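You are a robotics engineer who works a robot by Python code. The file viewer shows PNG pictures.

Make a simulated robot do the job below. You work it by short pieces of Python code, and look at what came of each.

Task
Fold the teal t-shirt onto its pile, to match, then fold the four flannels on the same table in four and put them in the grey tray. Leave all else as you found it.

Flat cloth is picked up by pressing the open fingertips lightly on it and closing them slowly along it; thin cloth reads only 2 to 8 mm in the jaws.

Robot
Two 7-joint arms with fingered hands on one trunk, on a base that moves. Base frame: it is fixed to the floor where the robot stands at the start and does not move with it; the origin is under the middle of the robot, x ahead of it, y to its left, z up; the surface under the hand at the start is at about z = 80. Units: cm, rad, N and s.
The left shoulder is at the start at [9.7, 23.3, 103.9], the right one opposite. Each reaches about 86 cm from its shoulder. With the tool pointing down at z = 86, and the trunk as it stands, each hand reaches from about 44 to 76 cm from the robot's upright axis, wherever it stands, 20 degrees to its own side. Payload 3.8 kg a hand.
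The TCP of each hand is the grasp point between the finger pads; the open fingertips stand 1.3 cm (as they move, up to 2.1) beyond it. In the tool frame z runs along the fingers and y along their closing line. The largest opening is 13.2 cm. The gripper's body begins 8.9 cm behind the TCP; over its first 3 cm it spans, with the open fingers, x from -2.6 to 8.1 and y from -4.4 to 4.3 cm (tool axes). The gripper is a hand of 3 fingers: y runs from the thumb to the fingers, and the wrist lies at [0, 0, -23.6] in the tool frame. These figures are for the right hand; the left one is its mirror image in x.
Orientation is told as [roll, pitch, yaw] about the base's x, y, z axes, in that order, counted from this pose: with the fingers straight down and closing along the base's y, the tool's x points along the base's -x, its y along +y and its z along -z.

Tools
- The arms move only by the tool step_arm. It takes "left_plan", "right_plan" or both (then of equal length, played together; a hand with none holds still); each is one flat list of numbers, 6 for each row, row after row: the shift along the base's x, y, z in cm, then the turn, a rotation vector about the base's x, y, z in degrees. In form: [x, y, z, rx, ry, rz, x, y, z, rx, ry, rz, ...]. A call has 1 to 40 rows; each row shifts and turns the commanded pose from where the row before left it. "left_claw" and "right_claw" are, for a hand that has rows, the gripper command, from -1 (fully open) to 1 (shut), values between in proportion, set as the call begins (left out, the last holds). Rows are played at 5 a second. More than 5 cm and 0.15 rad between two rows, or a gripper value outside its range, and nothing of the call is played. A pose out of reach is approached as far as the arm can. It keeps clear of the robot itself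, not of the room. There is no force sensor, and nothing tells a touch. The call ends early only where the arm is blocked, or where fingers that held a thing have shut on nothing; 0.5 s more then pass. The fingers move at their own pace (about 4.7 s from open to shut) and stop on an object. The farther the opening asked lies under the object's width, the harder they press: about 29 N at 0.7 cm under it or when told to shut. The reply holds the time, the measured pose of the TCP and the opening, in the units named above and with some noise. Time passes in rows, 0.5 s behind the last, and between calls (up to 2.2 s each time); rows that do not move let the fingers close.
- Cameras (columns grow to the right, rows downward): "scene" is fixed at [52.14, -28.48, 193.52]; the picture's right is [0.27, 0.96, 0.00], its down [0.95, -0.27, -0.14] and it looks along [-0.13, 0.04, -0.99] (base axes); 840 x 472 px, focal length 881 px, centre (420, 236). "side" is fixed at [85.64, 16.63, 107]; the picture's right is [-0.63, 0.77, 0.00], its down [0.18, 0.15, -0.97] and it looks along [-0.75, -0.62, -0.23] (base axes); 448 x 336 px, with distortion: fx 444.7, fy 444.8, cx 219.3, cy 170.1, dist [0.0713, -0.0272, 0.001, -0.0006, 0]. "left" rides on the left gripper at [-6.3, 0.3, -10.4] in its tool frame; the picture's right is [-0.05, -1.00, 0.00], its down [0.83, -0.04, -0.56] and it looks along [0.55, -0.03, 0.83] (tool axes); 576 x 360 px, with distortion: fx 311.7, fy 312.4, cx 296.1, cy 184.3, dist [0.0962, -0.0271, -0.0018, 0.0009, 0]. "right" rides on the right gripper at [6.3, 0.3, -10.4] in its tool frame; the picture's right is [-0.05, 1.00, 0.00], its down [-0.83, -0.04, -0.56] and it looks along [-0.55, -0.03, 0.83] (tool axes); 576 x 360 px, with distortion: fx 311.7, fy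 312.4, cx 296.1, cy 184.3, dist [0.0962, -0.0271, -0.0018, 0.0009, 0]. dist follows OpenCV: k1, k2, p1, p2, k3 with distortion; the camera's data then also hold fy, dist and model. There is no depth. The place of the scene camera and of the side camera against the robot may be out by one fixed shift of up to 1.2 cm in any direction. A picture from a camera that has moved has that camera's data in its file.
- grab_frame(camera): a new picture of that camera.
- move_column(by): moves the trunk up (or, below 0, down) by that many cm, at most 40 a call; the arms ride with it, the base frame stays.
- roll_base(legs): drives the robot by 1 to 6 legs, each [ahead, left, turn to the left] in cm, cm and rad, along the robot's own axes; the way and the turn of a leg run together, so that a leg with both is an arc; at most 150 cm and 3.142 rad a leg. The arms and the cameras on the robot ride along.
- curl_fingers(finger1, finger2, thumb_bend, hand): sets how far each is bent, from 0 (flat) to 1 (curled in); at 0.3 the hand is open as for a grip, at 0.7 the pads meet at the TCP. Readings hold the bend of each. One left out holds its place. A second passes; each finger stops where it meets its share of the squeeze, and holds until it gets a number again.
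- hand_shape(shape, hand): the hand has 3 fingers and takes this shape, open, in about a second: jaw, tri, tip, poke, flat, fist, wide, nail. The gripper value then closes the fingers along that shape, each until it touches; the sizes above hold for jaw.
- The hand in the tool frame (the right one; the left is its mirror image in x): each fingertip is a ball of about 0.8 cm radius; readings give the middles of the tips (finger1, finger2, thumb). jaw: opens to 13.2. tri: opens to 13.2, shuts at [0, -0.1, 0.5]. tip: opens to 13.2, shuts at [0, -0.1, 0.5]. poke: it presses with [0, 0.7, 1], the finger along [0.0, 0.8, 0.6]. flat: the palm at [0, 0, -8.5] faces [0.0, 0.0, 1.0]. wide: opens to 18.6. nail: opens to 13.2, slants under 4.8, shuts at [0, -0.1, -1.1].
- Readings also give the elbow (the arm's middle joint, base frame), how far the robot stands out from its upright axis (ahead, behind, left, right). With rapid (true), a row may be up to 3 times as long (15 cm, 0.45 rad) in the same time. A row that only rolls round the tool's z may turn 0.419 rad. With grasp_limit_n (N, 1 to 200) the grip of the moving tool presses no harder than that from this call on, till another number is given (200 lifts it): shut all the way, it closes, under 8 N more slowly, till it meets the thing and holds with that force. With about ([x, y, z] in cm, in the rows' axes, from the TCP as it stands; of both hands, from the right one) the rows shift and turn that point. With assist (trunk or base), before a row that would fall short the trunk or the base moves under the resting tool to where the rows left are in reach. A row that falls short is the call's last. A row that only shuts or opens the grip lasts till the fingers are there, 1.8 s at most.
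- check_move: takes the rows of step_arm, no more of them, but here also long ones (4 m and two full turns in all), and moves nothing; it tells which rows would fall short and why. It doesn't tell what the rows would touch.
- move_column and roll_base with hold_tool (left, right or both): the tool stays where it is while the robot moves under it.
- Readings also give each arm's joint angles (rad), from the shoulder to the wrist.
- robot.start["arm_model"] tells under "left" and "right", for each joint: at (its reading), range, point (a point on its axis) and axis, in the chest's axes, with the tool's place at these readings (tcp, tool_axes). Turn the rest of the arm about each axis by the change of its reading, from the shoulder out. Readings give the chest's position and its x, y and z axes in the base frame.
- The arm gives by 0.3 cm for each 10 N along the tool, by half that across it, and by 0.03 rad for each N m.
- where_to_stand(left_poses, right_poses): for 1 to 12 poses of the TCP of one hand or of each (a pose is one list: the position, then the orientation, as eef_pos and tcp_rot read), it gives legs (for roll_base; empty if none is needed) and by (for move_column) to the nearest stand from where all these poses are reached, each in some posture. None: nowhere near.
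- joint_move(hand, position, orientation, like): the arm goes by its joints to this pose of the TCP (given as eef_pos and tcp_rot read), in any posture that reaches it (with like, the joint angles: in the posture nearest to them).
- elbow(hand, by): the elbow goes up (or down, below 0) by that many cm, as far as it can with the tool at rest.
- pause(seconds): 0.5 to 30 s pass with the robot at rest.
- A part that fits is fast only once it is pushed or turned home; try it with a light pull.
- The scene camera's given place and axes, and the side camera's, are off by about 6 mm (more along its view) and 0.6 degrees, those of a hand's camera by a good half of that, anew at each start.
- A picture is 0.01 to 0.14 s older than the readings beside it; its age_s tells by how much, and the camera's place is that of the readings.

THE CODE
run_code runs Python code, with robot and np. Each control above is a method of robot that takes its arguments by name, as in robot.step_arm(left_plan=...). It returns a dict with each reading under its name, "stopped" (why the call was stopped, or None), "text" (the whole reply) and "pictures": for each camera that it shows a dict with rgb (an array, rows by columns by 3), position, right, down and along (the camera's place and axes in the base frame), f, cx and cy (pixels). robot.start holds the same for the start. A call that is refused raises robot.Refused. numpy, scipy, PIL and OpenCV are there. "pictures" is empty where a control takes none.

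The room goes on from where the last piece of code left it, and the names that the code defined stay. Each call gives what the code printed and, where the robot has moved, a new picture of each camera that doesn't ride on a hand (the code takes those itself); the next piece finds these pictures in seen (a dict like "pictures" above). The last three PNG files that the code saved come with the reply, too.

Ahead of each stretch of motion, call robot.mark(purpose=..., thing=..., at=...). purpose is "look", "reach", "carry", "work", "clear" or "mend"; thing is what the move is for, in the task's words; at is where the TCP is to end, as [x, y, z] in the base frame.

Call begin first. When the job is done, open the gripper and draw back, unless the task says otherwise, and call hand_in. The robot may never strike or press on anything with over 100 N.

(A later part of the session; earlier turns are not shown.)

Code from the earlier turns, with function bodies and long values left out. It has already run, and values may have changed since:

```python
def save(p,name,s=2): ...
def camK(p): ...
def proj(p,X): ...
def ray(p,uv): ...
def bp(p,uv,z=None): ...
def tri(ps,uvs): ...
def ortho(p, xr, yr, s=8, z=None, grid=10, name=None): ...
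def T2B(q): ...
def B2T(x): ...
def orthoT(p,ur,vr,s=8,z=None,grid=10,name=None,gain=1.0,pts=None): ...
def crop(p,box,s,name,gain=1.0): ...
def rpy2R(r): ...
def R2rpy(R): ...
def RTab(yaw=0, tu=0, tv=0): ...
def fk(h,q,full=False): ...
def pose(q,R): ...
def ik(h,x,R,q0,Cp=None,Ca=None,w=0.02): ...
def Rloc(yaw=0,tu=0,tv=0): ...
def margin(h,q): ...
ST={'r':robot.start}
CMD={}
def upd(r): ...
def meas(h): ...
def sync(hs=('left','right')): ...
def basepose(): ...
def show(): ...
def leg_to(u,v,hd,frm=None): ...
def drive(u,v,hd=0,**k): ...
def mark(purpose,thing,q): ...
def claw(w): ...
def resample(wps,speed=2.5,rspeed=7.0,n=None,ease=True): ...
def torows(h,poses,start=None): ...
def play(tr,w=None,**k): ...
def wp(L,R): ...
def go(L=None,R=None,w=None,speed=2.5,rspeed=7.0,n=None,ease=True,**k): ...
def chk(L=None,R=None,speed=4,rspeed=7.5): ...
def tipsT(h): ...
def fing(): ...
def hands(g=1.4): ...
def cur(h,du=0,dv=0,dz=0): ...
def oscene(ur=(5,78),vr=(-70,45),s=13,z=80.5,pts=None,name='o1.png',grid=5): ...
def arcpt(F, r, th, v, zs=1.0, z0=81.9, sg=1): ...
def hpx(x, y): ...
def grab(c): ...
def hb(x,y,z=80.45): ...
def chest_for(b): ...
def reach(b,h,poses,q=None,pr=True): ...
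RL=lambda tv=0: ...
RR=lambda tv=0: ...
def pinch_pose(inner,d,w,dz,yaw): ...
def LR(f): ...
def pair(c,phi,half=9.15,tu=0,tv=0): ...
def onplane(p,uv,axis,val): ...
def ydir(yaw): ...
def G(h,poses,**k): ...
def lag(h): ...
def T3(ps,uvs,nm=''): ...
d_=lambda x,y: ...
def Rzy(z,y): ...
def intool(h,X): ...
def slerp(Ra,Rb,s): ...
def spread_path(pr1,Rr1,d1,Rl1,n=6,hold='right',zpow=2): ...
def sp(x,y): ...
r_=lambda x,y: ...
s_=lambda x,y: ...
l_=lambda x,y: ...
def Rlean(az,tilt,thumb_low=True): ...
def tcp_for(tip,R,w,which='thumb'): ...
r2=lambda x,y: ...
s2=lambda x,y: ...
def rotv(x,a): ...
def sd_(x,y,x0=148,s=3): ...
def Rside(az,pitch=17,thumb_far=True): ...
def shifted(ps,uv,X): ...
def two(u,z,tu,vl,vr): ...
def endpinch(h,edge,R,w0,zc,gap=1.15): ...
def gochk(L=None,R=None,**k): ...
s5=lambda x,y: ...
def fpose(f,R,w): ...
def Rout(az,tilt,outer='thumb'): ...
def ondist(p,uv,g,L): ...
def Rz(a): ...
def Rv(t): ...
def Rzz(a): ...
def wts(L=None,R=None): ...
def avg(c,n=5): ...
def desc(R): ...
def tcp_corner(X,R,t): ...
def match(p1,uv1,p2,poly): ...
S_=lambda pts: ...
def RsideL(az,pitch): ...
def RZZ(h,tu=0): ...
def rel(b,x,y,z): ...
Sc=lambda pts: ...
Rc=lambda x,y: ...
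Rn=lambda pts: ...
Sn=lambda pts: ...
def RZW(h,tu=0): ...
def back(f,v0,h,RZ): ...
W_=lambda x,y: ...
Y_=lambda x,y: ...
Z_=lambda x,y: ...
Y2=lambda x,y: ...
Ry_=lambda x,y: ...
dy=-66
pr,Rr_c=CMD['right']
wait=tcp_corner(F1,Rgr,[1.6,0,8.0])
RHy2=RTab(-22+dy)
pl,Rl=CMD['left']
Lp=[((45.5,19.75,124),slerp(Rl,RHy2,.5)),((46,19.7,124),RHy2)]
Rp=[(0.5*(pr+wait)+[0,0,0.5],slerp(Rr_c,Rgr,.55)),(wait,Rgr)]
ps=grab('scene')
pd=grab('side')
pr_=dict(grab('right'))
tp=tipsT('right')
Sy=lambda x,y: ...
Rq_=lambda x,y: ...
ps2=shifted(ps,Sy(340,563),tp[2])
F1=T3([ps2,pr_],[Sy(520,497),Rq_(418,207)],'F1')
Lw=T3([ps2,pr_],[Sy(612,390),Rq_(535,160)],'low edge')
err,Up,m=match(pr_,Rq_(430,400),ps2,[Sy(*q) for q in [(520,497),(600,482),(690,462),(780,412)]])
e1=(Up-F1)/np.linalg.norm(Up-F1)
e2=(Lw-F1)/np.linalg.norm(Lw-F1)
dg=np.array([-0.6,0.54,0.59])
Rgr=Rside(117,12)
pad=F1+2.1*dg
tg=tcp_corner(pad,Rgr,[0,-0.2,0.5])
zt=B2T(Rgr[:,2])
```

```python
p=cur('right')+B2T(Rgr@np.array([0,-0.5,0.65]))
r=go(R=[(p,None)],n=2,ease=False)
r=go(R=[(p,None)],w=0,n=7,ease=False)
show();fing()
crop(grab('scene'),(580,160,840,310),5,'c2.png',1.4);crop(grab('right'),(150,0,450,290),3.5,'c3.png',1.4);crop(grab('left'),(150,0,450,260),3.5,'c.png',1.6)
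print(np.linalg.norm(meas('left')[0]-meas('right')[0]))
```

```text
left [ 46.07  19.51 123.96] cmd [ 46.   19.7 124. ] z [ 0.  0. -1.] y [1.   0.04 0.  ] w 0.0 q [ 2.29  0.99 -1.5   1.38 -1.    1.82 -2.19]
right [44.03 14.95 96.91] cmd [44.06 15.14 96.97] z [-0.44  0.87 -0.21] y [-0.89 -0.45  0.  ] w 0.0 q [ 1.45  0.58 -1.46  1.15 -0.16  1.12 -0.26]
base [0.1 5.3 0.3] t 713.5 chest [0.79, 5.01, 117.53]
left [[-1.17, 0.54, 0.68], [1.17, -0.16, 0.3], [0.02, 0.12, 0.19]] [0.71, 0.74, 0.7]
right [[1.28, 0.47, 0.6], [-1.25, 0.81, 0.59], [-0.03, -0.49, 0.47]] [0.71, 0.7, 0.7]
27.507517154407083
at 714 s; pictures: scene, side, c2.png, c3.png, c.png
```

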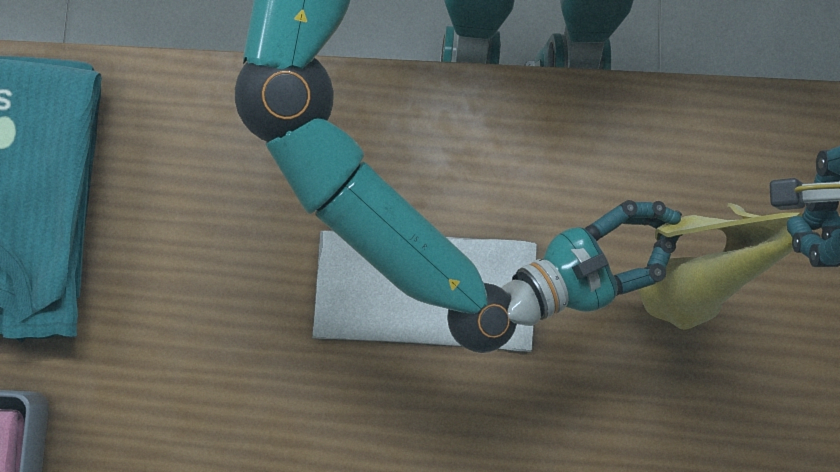

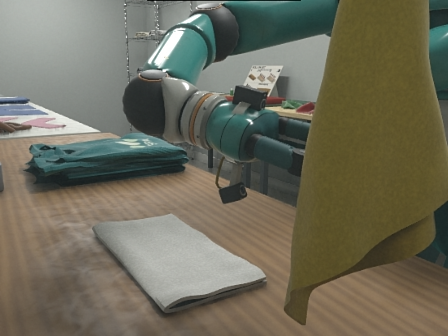

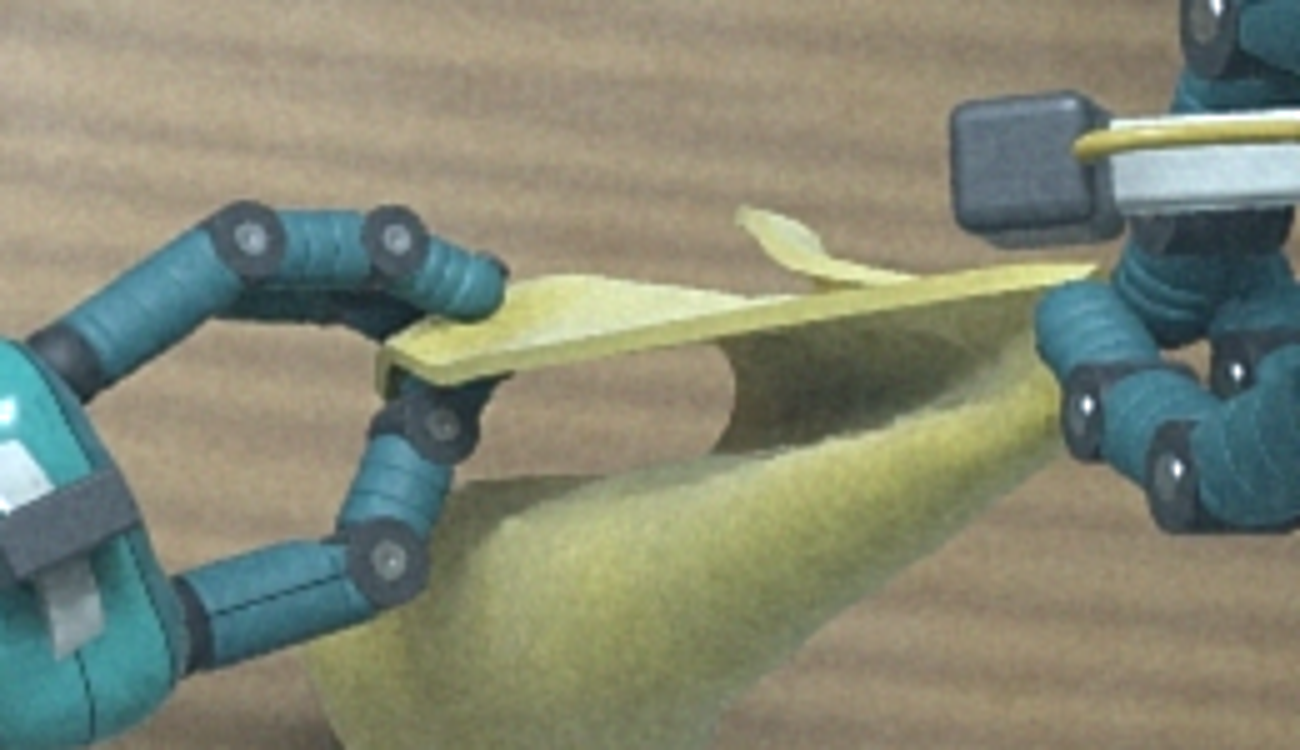

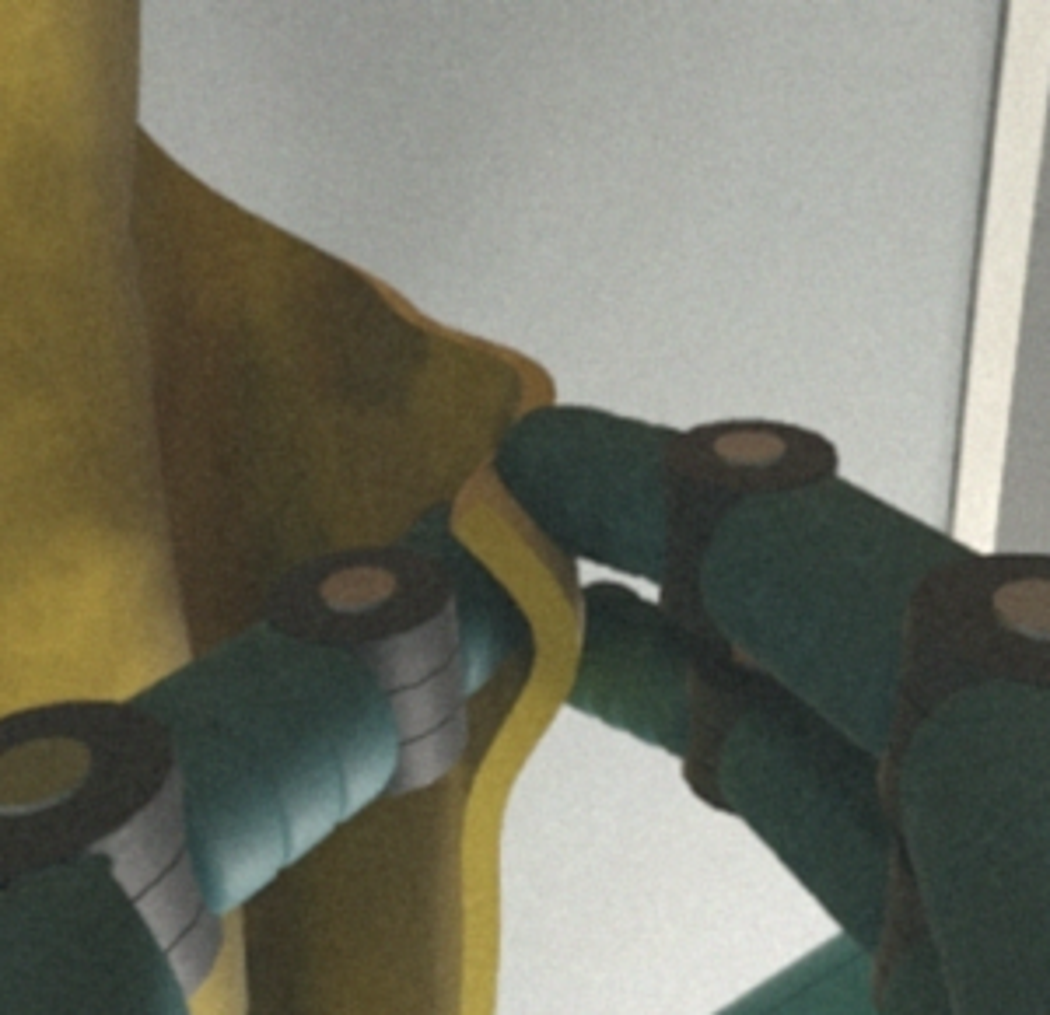

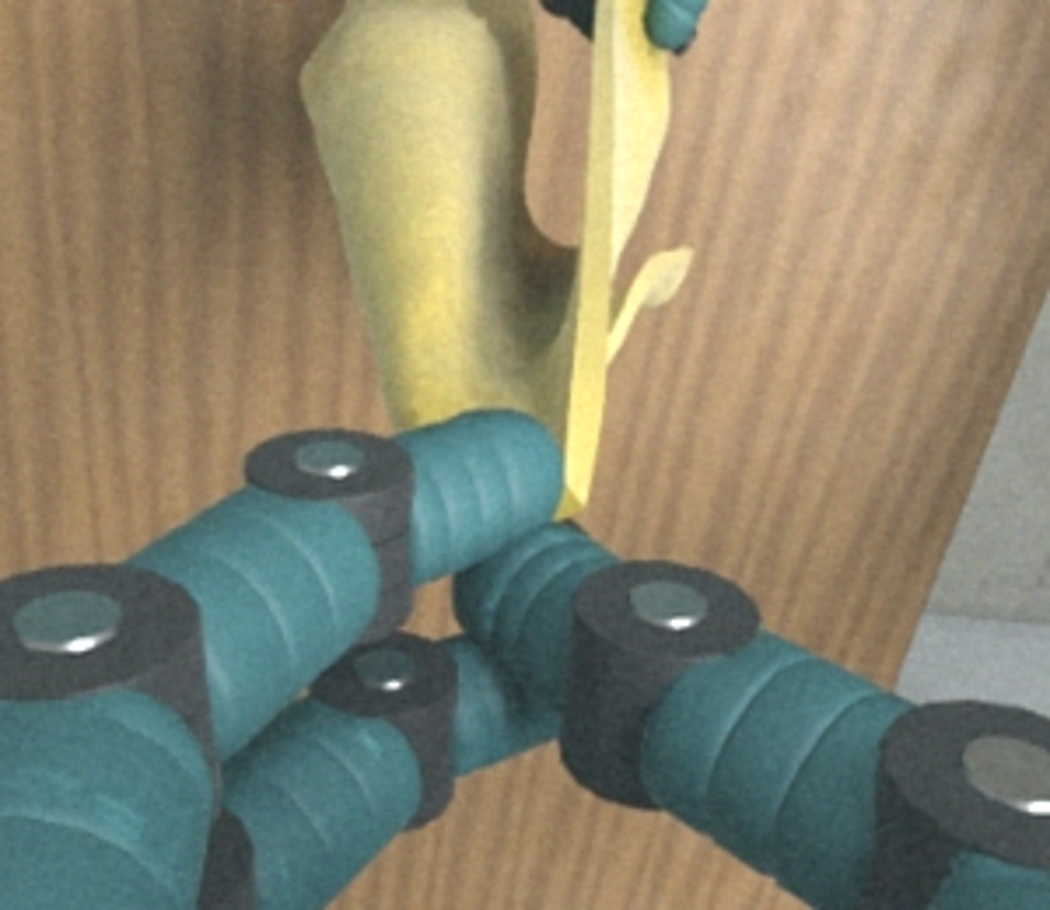

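```python
def RZY(h,tu=0):
    return Rv(tu)@(RTab(90,0,8) if h=='right' else RTab(-88,0,-32))
vr,vl=9.6,36.0
dzl=1.8
Lp,Rp=spread_path((39,vl,109.2+dzl),RZY('left'),(0,vr-vl,-dzl),RZY('right'),hold='left',zpow=1.3)
# relieve the edge at once
Lp=[(cur('left',0,0.3,-1.0),CMD['left'][1])]+Lp;Rp=[(cur('right',0,0,0.3),CMD['right'][1])]+Rp
for i in range(1,len(Lp)):
    d=Rp[i][0]-Lp[i][0];L_=np.linalg.norm(d);want=min(L_,26.1 if i<len(Lp)-1 else 99)
    Rp[i]=(Lp[i][0]+d/L_*want,Rp[i][1])
for a,b_ in zip(Lp,Rp): print(a[0].round(1),b_[0].round(1),round(np.linalg.norm(a[0]-b_[0]),1))
zy=[(46,105.3,0),(50.5,99.8,0),(56.5,93.1,0),(52,92.6,12),(47.5,89.4,22),(44,83.5,30)]
r=chk(Lp+[((u,vl,z+dzl*(1 if t==0 else .3)),RZY('left',t)) for u,z,t in zy],Rp+[((u,vr,z),RZY('right',t)) for u,z,t in zy],speed=6,rspeed=14)
```

```text
[ 46.  20. 123.] [44.1 15.1 97.3] 26.3
[ 44.8  22.4 122.7] [43.1 12.5 98.6] 26.1
[ 43.7  25.1 120.9] [42.2 10.1 99.6] 26.1
[ 42.5  27.8 118.7] [ 41.3   8.5 101.2] 26.1
[ 41.3  30.6 116.3] [ 40.5   7.8 103.5] 26.1
[ 40.2  33.3 113.7] [ 39.7   8.3 106.3] 26.1
[ 39.  36. 111.] [ 39.    9.6 109.2] 26.5
every row is in reach
left fingertips at the last pose, as now bent (base frame): [[53.2, 18.4, 84.4], [53.7, 20.6, 83.2], [53.3, 19.7, 84.0]]
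right fingertips at the last pose, as now bent (base frame): [[44.3, -6.2, 82.5], [44.7, -3.8, 82.7], [45.4, -5.3, 83.3]]
at 714 s; pictures: scene, side
```

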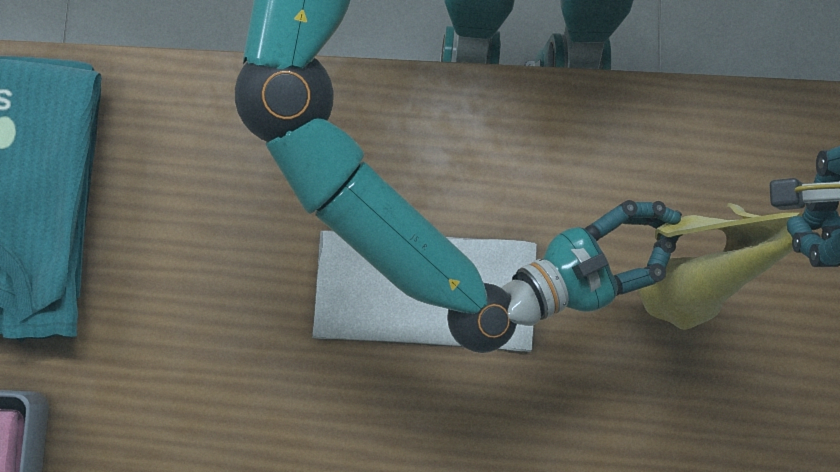

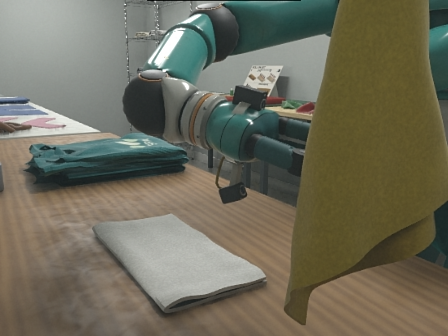

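```python
mark('work','yellow flannel: spread and fold in half',[39,23,110])
bump=[0,0.5,1.5,2.8,3.2,2.4,0]
Lp2=[(p+[0,0,d],R_) for (p,R_),d in zip(Lp,bump)];Rp2=[(p+[0,0,d],R_) for (p,R_),d in zip(Rp,bump)]
r=gochk(Lp2,Rp2,speed=1.5,rspeed=4.5)
show();hands(1.4);crop(grab('side'),(198,0,448,336),3,'c.png',1.6);oscene(ur=(20,65),vr=(-10,42),s=18,z=95)
```

```text
every row is in reach
left fingertips at the last pose, as now bent (base frame): [[48.5, 20.0, 111.1], [48.5, 22.3, 110.1], [48.5, 21.3, 110.8]]
right fingertips at the last pose, as now bent (base frame): [[39.2, -4.4, 108.4], [39.6, -2.1, 108.7], [40.5, -3.6, 108.7]]
left [ 38.99  35.78 111.05] cmd [ 39.  36. 111.] z [ 0.   -0.53 -0.85] y [ 1.    0.03 -0.02] w 0.0 q [ 1.87  1.78 -1.54  1.84 -0.74  1.37 -2.71]
right [ 39.     9.45 109.13] cmd [ 39.    9.6 109.2] z [ 0.    0.14 -0.99] y [-1.  0. -0.] w 0.0 q [ 2.61  0.61 -2.09  1.71 -0.55  0.95  1.05]
base [0.1 5.3 0.3] t 718.9 chest [0.79, 5.01, 117.46]
at 721 s; pictures: scene, side, hands.png, c.png, o1.png
```

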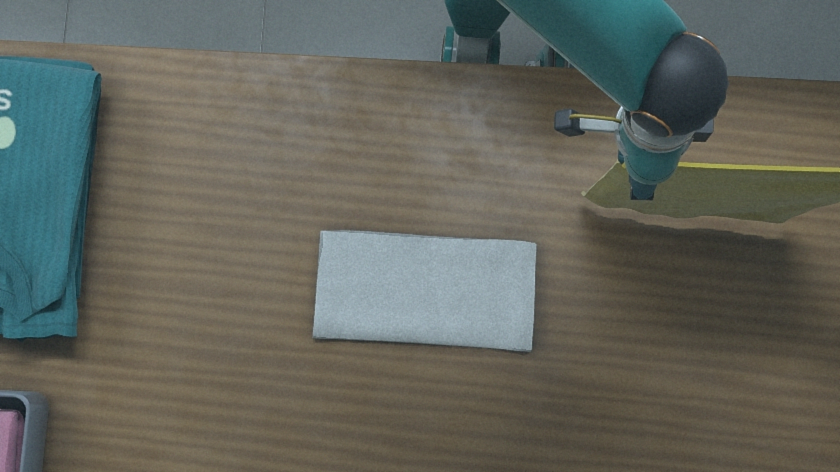

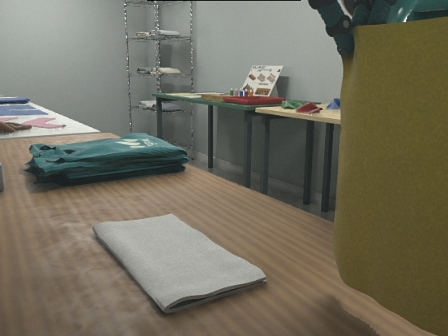

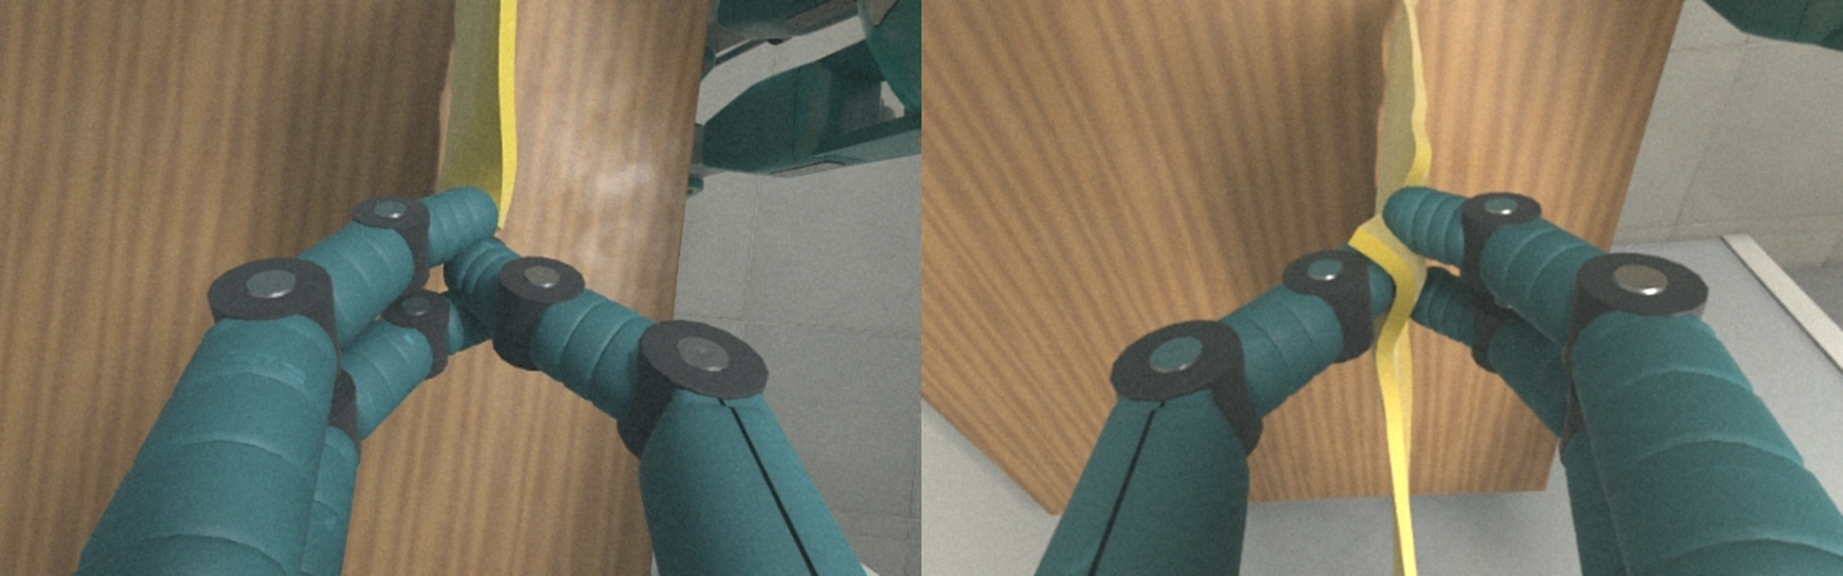

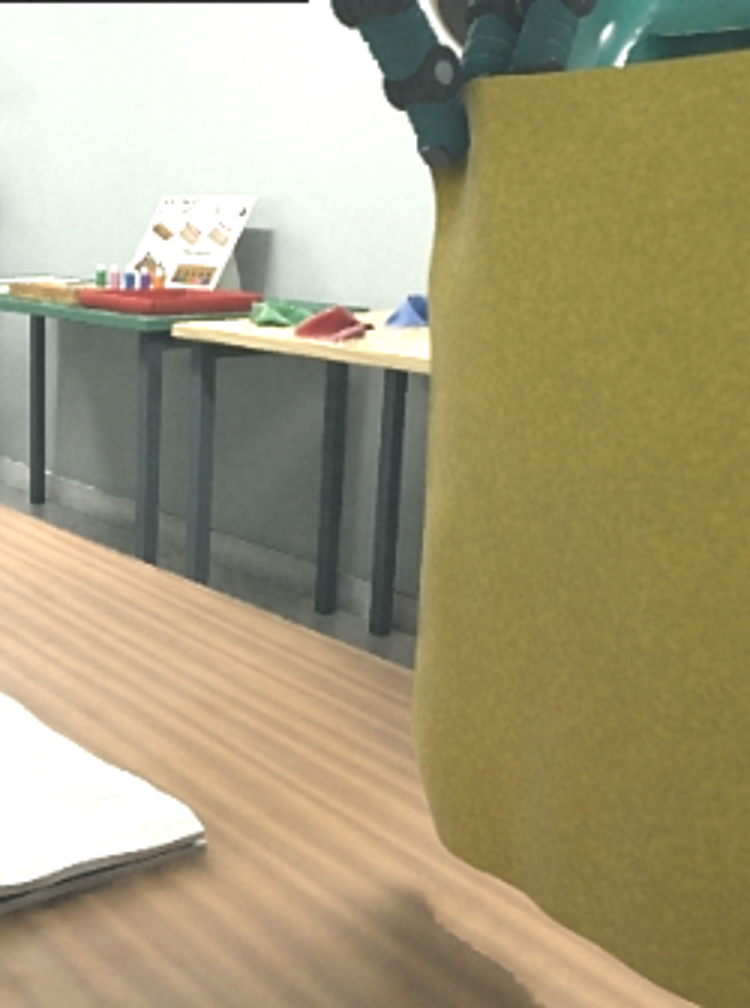

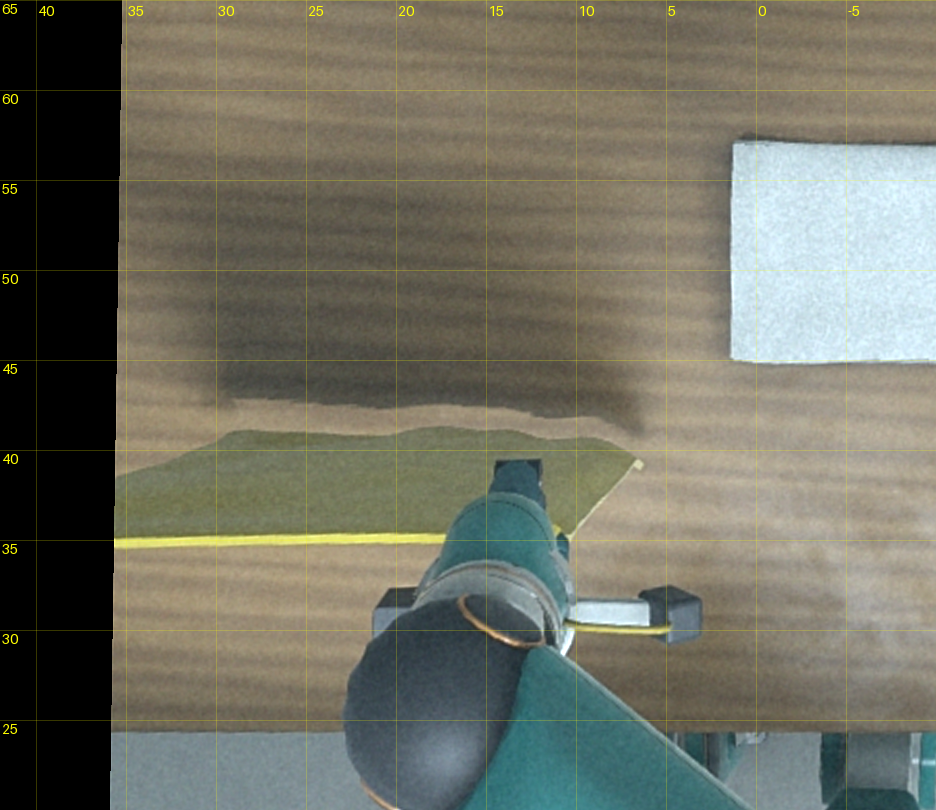

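```python
dzl=1.4;vr,vl=9.7,35.9
z1=[(39.6,107.7),(42,106.7),(45.6,105.1),(50.5,99.8),(56.5,93.1)]
r=gochk([((u,vl,z+dzl),RZY('left')) for u,z in z1],[((u,vr,z),RZY('right')) for u,z in z1],speed=1.5)
show();hands(1.4);crop(grab('side'),(148,0,448,336),3,'c.png',1.6);oscene(ur=(25,68),vr=(-5,43),s=22,z=80.5)
```

```text
every row is in reach
left fingertips at the last pose, as now bent (base frame): [[65.0, 14.3, 94.5], [65.0, 16.6, 93.6], [65.1, 15.7, 94.4]]
right fingertips at the last pose, as now bent (base frame): [[55.9, -10.0, 92.4], [56.4, -7.6, 92.6], [57.1, -9.1, 92.5]]
left [56.45 35.72 94.47] cmd [56.5 35.9 94.5] z [ 0.01 -0.53 -0.85] y [ 1.    0.03 -0.01] w 0.0 q [ 1.41  1.15 -1.27  1.05 -0.93  1.35 -3.01]
right [56.45  9.54 92.99] cmd [56.5  9.7 93.1] z [ 0.    0.14 -0.99] y [-1.  0. -0.] w 0.0 q [ 2.05  0.28 -2.12  0.9  -0.64  1.07  0.7 ]
base [0.1 5.3 0.3] t 726.6 chest [0.81, 5.02, 117.5]
at 727 s; pictures: scene, side, hands.png, c.png, o1.png
```

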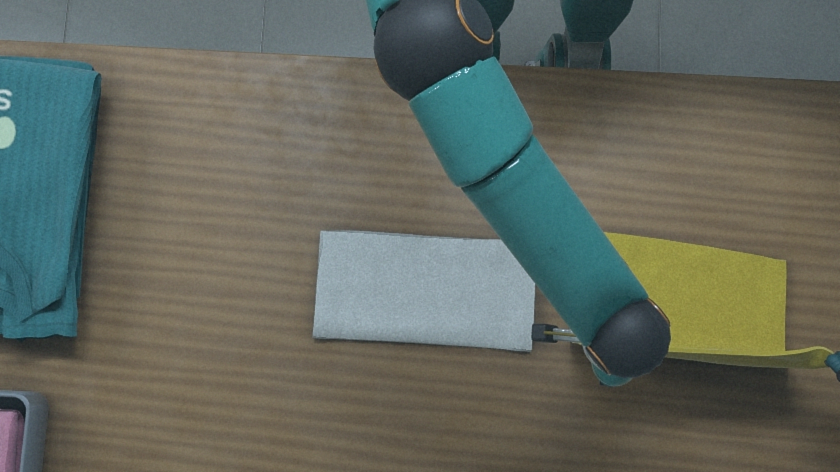

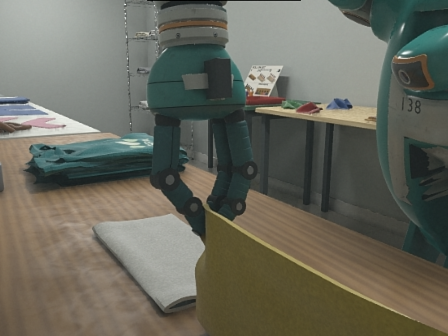

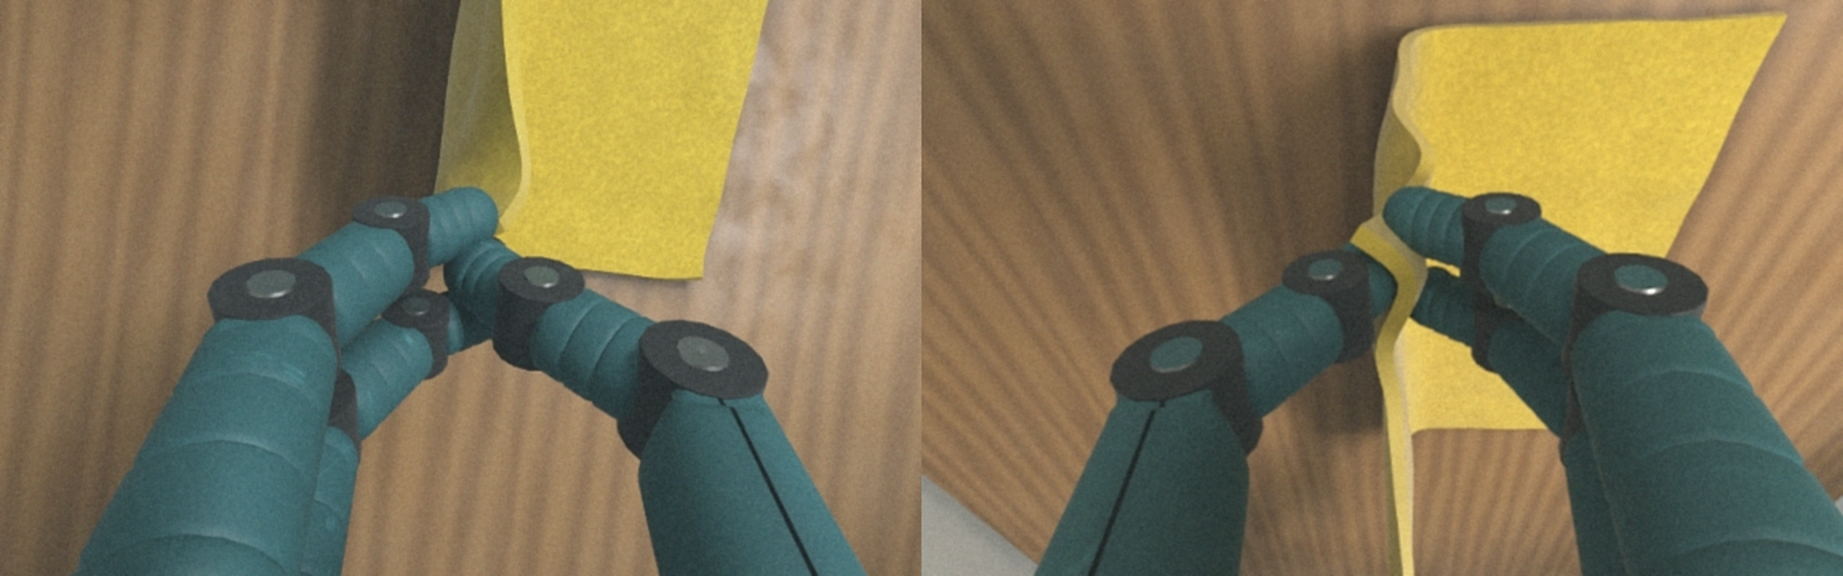

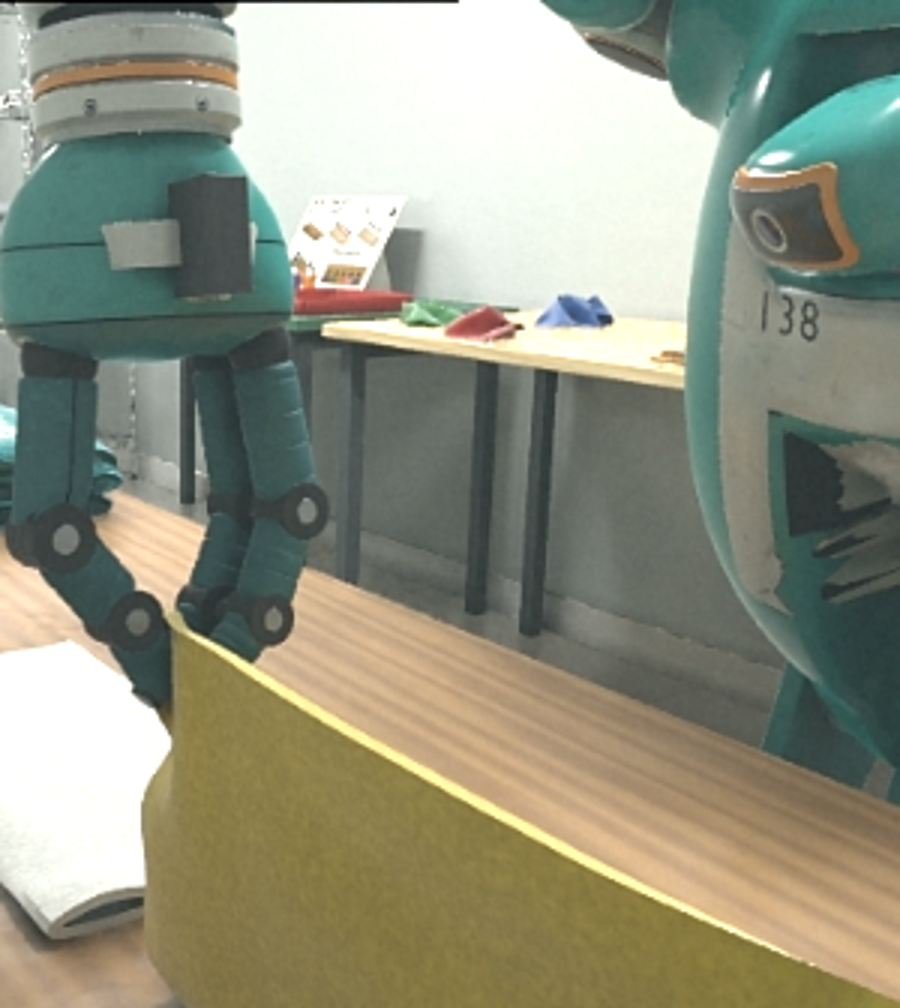

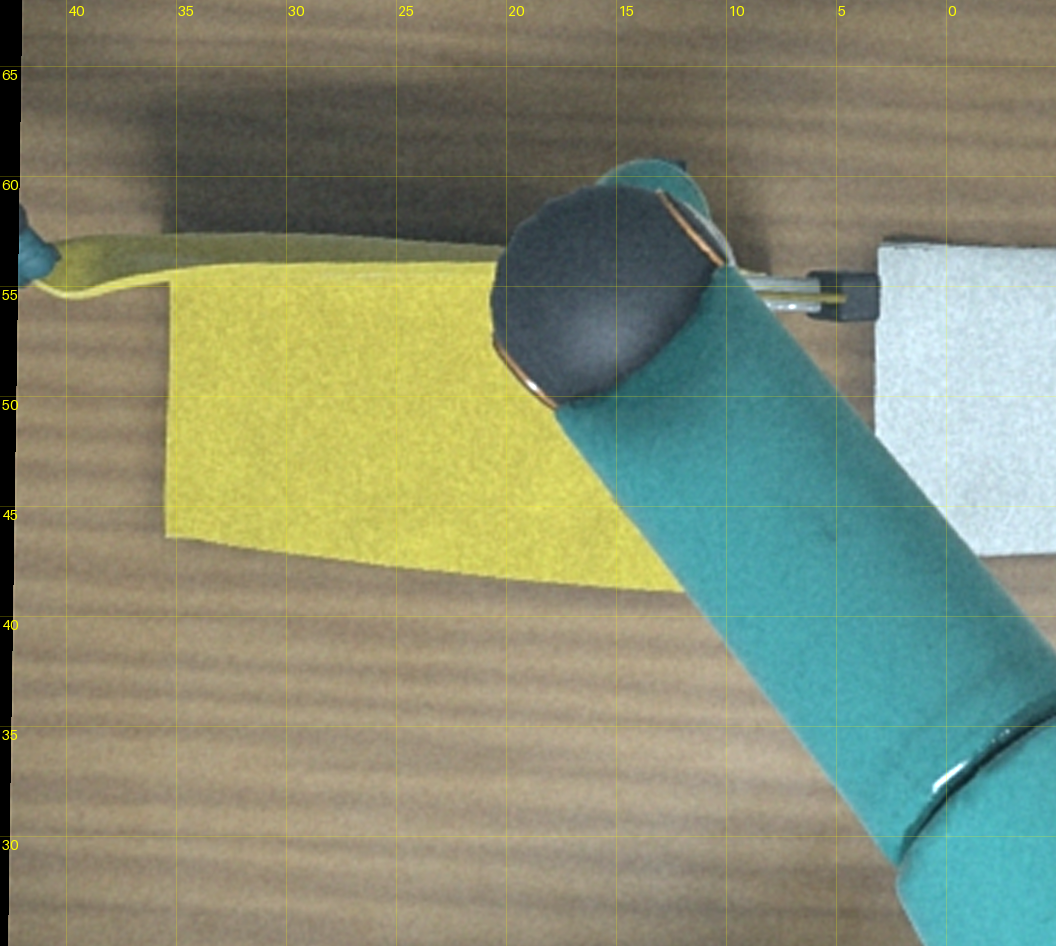

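```python
import inspect
hands(1.4)
oscene((25,72),(-30,45),s=14)
print(hb(701,277,80.55),hb(1786,15,80.4))
```

```text
[44.   34.81 80.55] [41.46  8.16 80.4 ]
at 727 s; pictures: hands.png, o1.png
```

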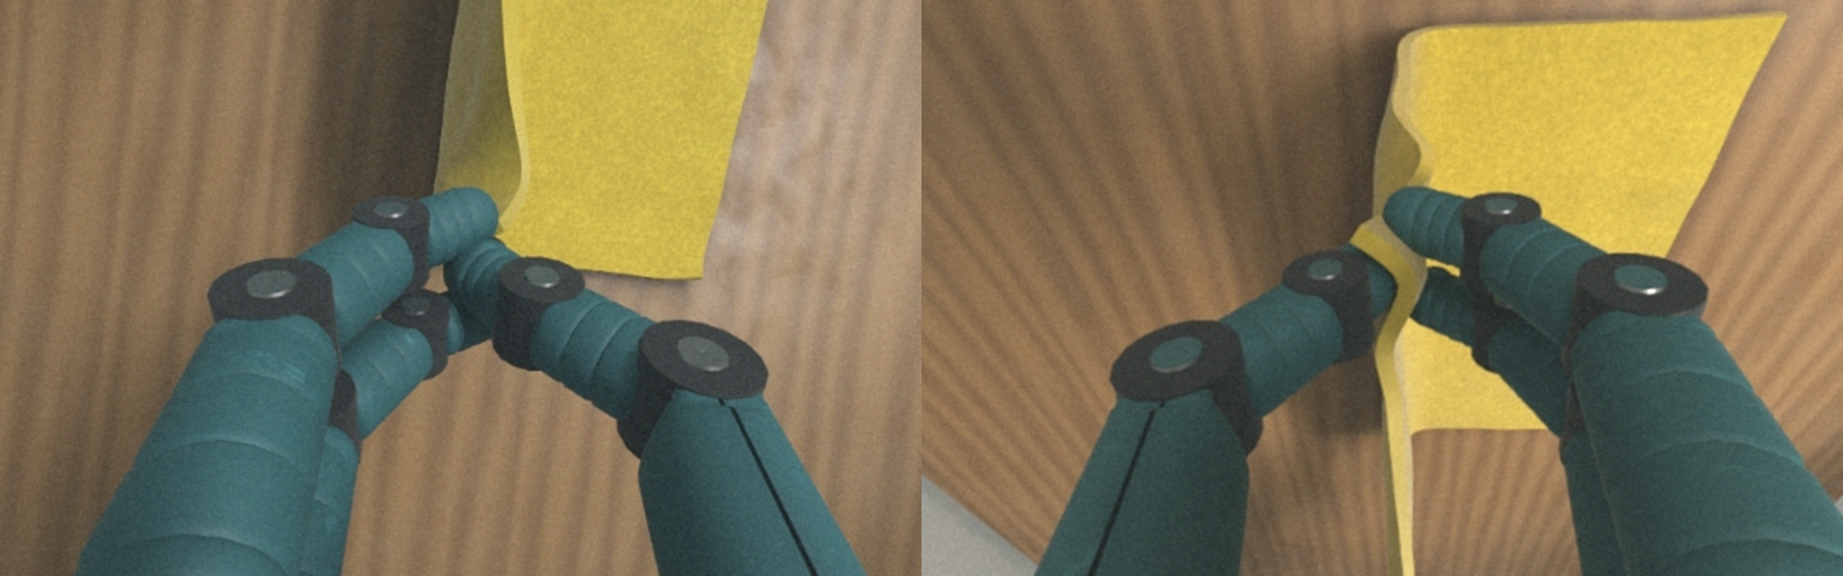

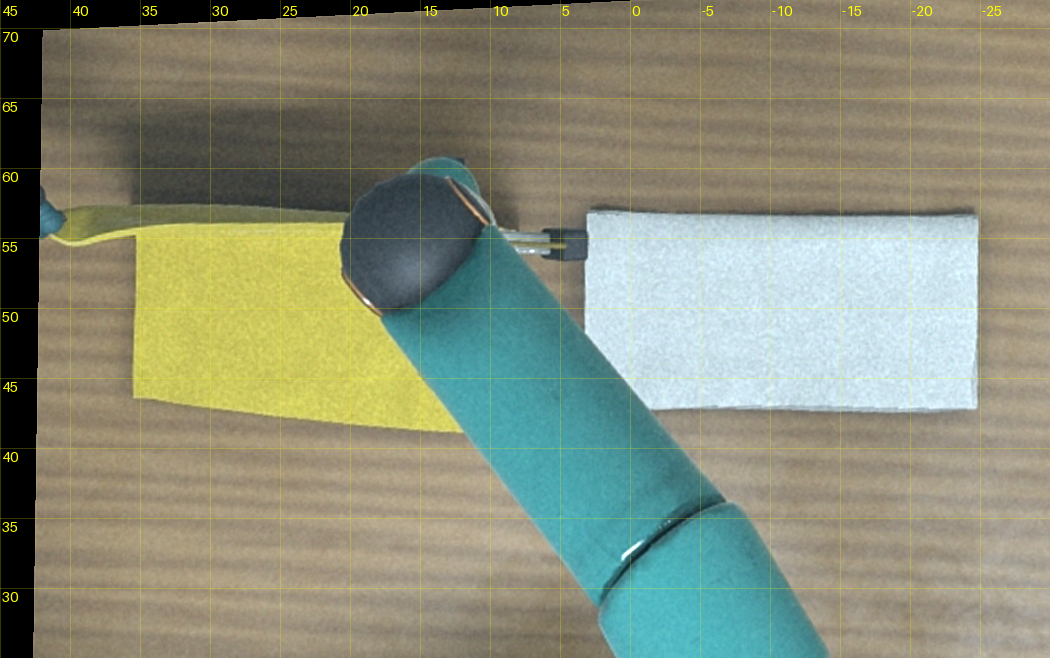

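```python
fl=(45.3,36.1,83.9);fr=(44.6,9.4,83.4)
mark('work','yellow flannel',fr)
r=gochk(back(fl,vl,'left',RZY),back(fr,vr,'right',RZY),speed=1.7,rspeed=5)
if r: show(r)
hands(1.4)
oscene((25,72),(-30,45),s=14)
```

```text
every row is in reach
left fingertips at the last pose, as now bent (base frame): [[54.4, 18.1, 84.2], [54.9, 20.3, 83.0], [54.6, 19.4, 83.9]]
right fingertips at the last pose, as now bent (base frame): [[44.9, -6.6, 82.6], [45.3, -4.2, 82.6], [45.9, -5.7, 83.1]]
Traceback (most recent call last):
  File "code225", line 4, in <module>
    if r: show(r)
          ~~~~^^^
TypeError: show() takes 0 positional arguments but 1 was given
at 730 s; pictures: scene, side
```

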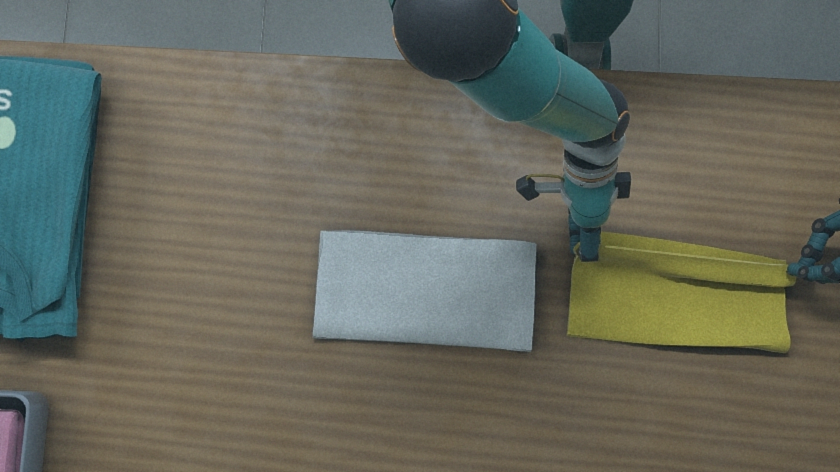

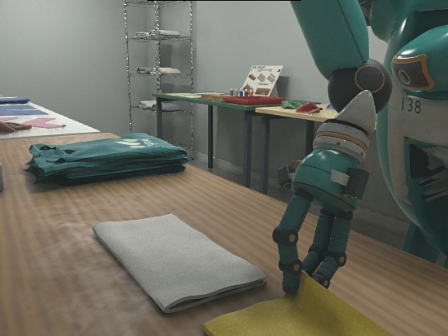

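```python
show()
hands(1.4)
oscene((30,65),(0,45),s=22)
```

```text
left [45.24 35.85 84.02] cmd [45.3 36.1 83.9] z [ 0.42 -0.53 -0.74] y [0.88 0.02 0.48] w 0.0 q [ 0.39  1.38 -0.55  1.87 -1.42  0.64 -3.01]
right [44.54  9.36 83.44] cmd [44.6  9.4 83.4] z [ 0.49  0.14 -0.86] y [-0.87 -0.   -0.5 ] w 0.0 q [ 2.15  0.25 -2.25  1.87 -2.27  0.7   2.5 ]
base [0.1 5.3 0.3] t 730.3 chest [0.78, 5.02, 117.51]
at 731 s; pictures: hands.png, o1.png
```

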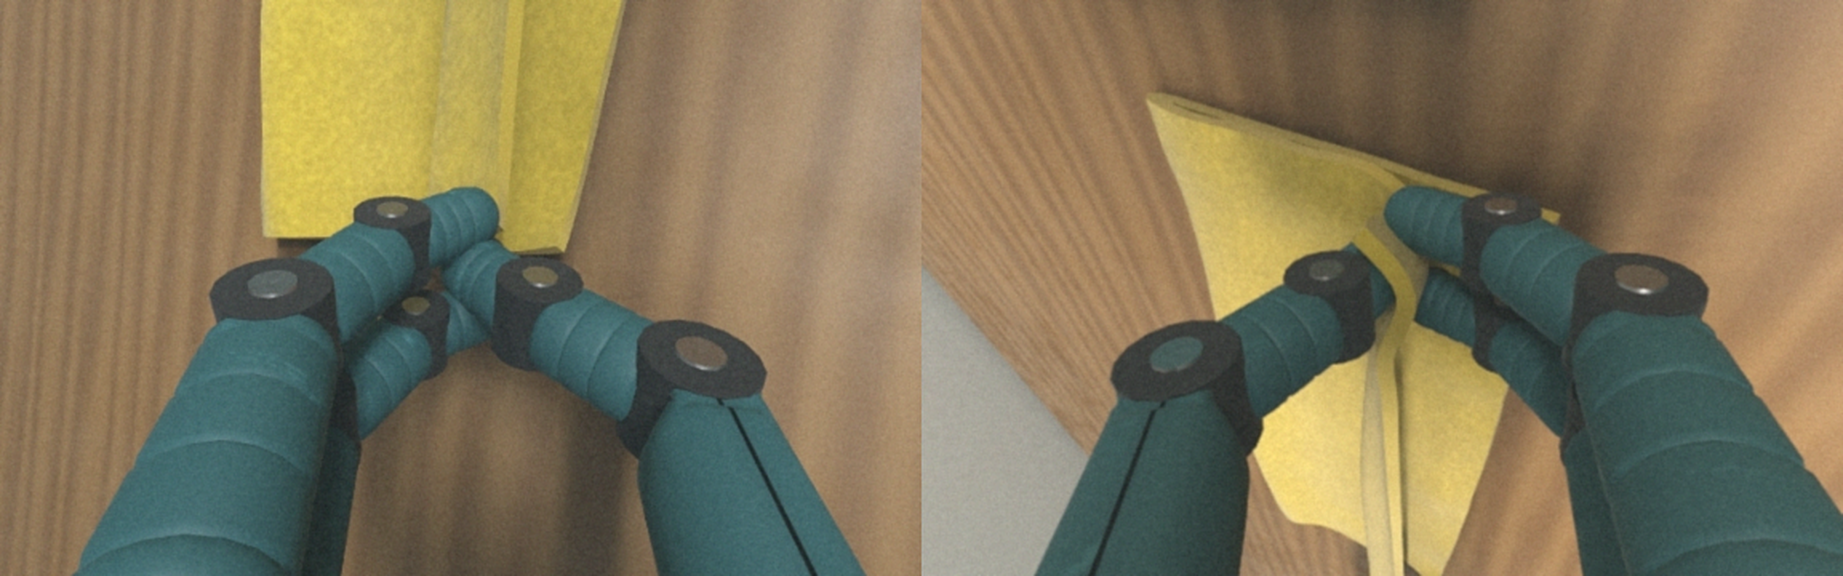

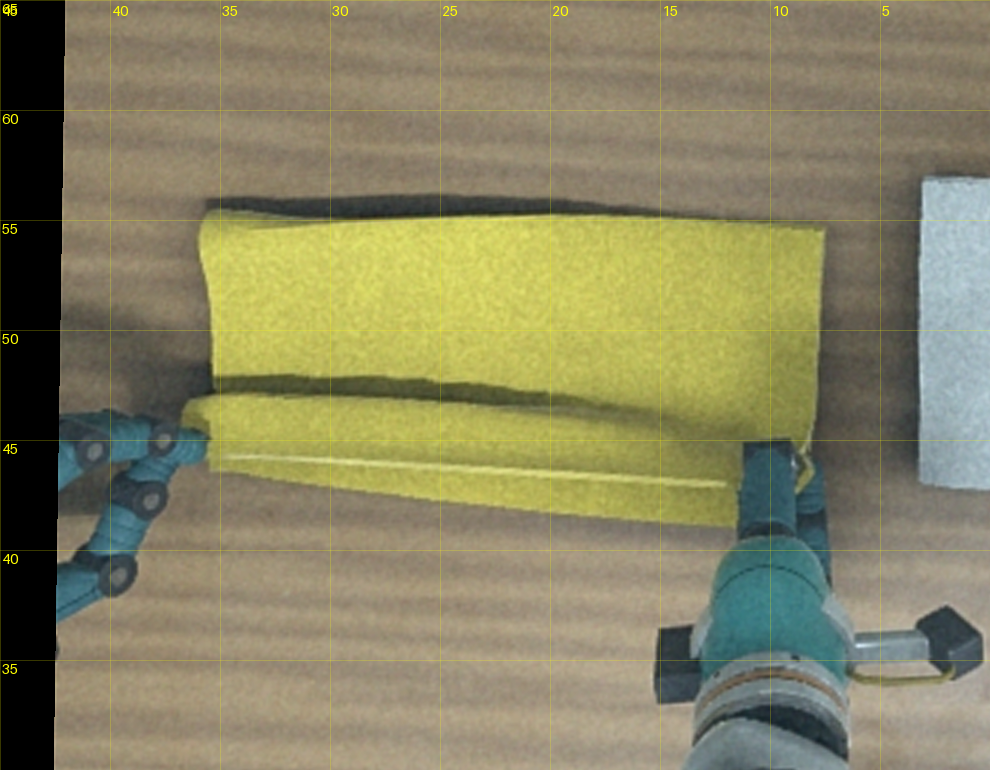

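```python
Lp=[((49.0,36.0,90.3),RZY('left',20)),((54.5,35.9,94.2),RZY('left',10)),((58.9,35.9,94.2),RZY('left',4))]
Rp=[((47.7,9.5,89.0),RZY('right',20)),((52.8,9.6,92.6),RZY('right',10)),((56.4,9.7,93.0),RZY('right',2))]
mark('mend','yellow flannel',Lp[-1][0])
r=gochk(Lp,Rp,speed=1.9,rspeed=5)
show()
hands(1.4)
oscene((30,65),(0,45),s=22)
```

```text
every row is in reach
left fingertips at the last pose, as now bent (base frame): [[67.3, 13.5, 94.3], [67.3, 15.9, 93.4], [67.4, 14.9, 94.2]]
right fingertips at the last pose, as now bent (base frame): [[55.8, -9.9, 92.3], [56.3, -7.6, 92.6], [57.0, -9.1, 92.5]]
left [58.8  35.71 94.25] cmd [58.9 35.9 94.2] z [ 0.06 -0.53 -0.85] y [1.   0.03 0.06] w 0.0 q [ 1.21  1.   -0.75  0.97 -1.32  1.5  -2.98]
right [56.44  9.67 92.96] cmd [56.4  9.7 93. ] z [ 0.03  0.14 -0.99] y [-1.    0.   -0.03] w 0.0 q [ 1.94  0.35 -1.83  0.95 -1.    1.13  0.85]
base [0.1 5.3 0.3] t 734.4 chest [0.76, 5.06, 117.54]
at 734 s; pictures: scene, side, hands.png, o1.png
```

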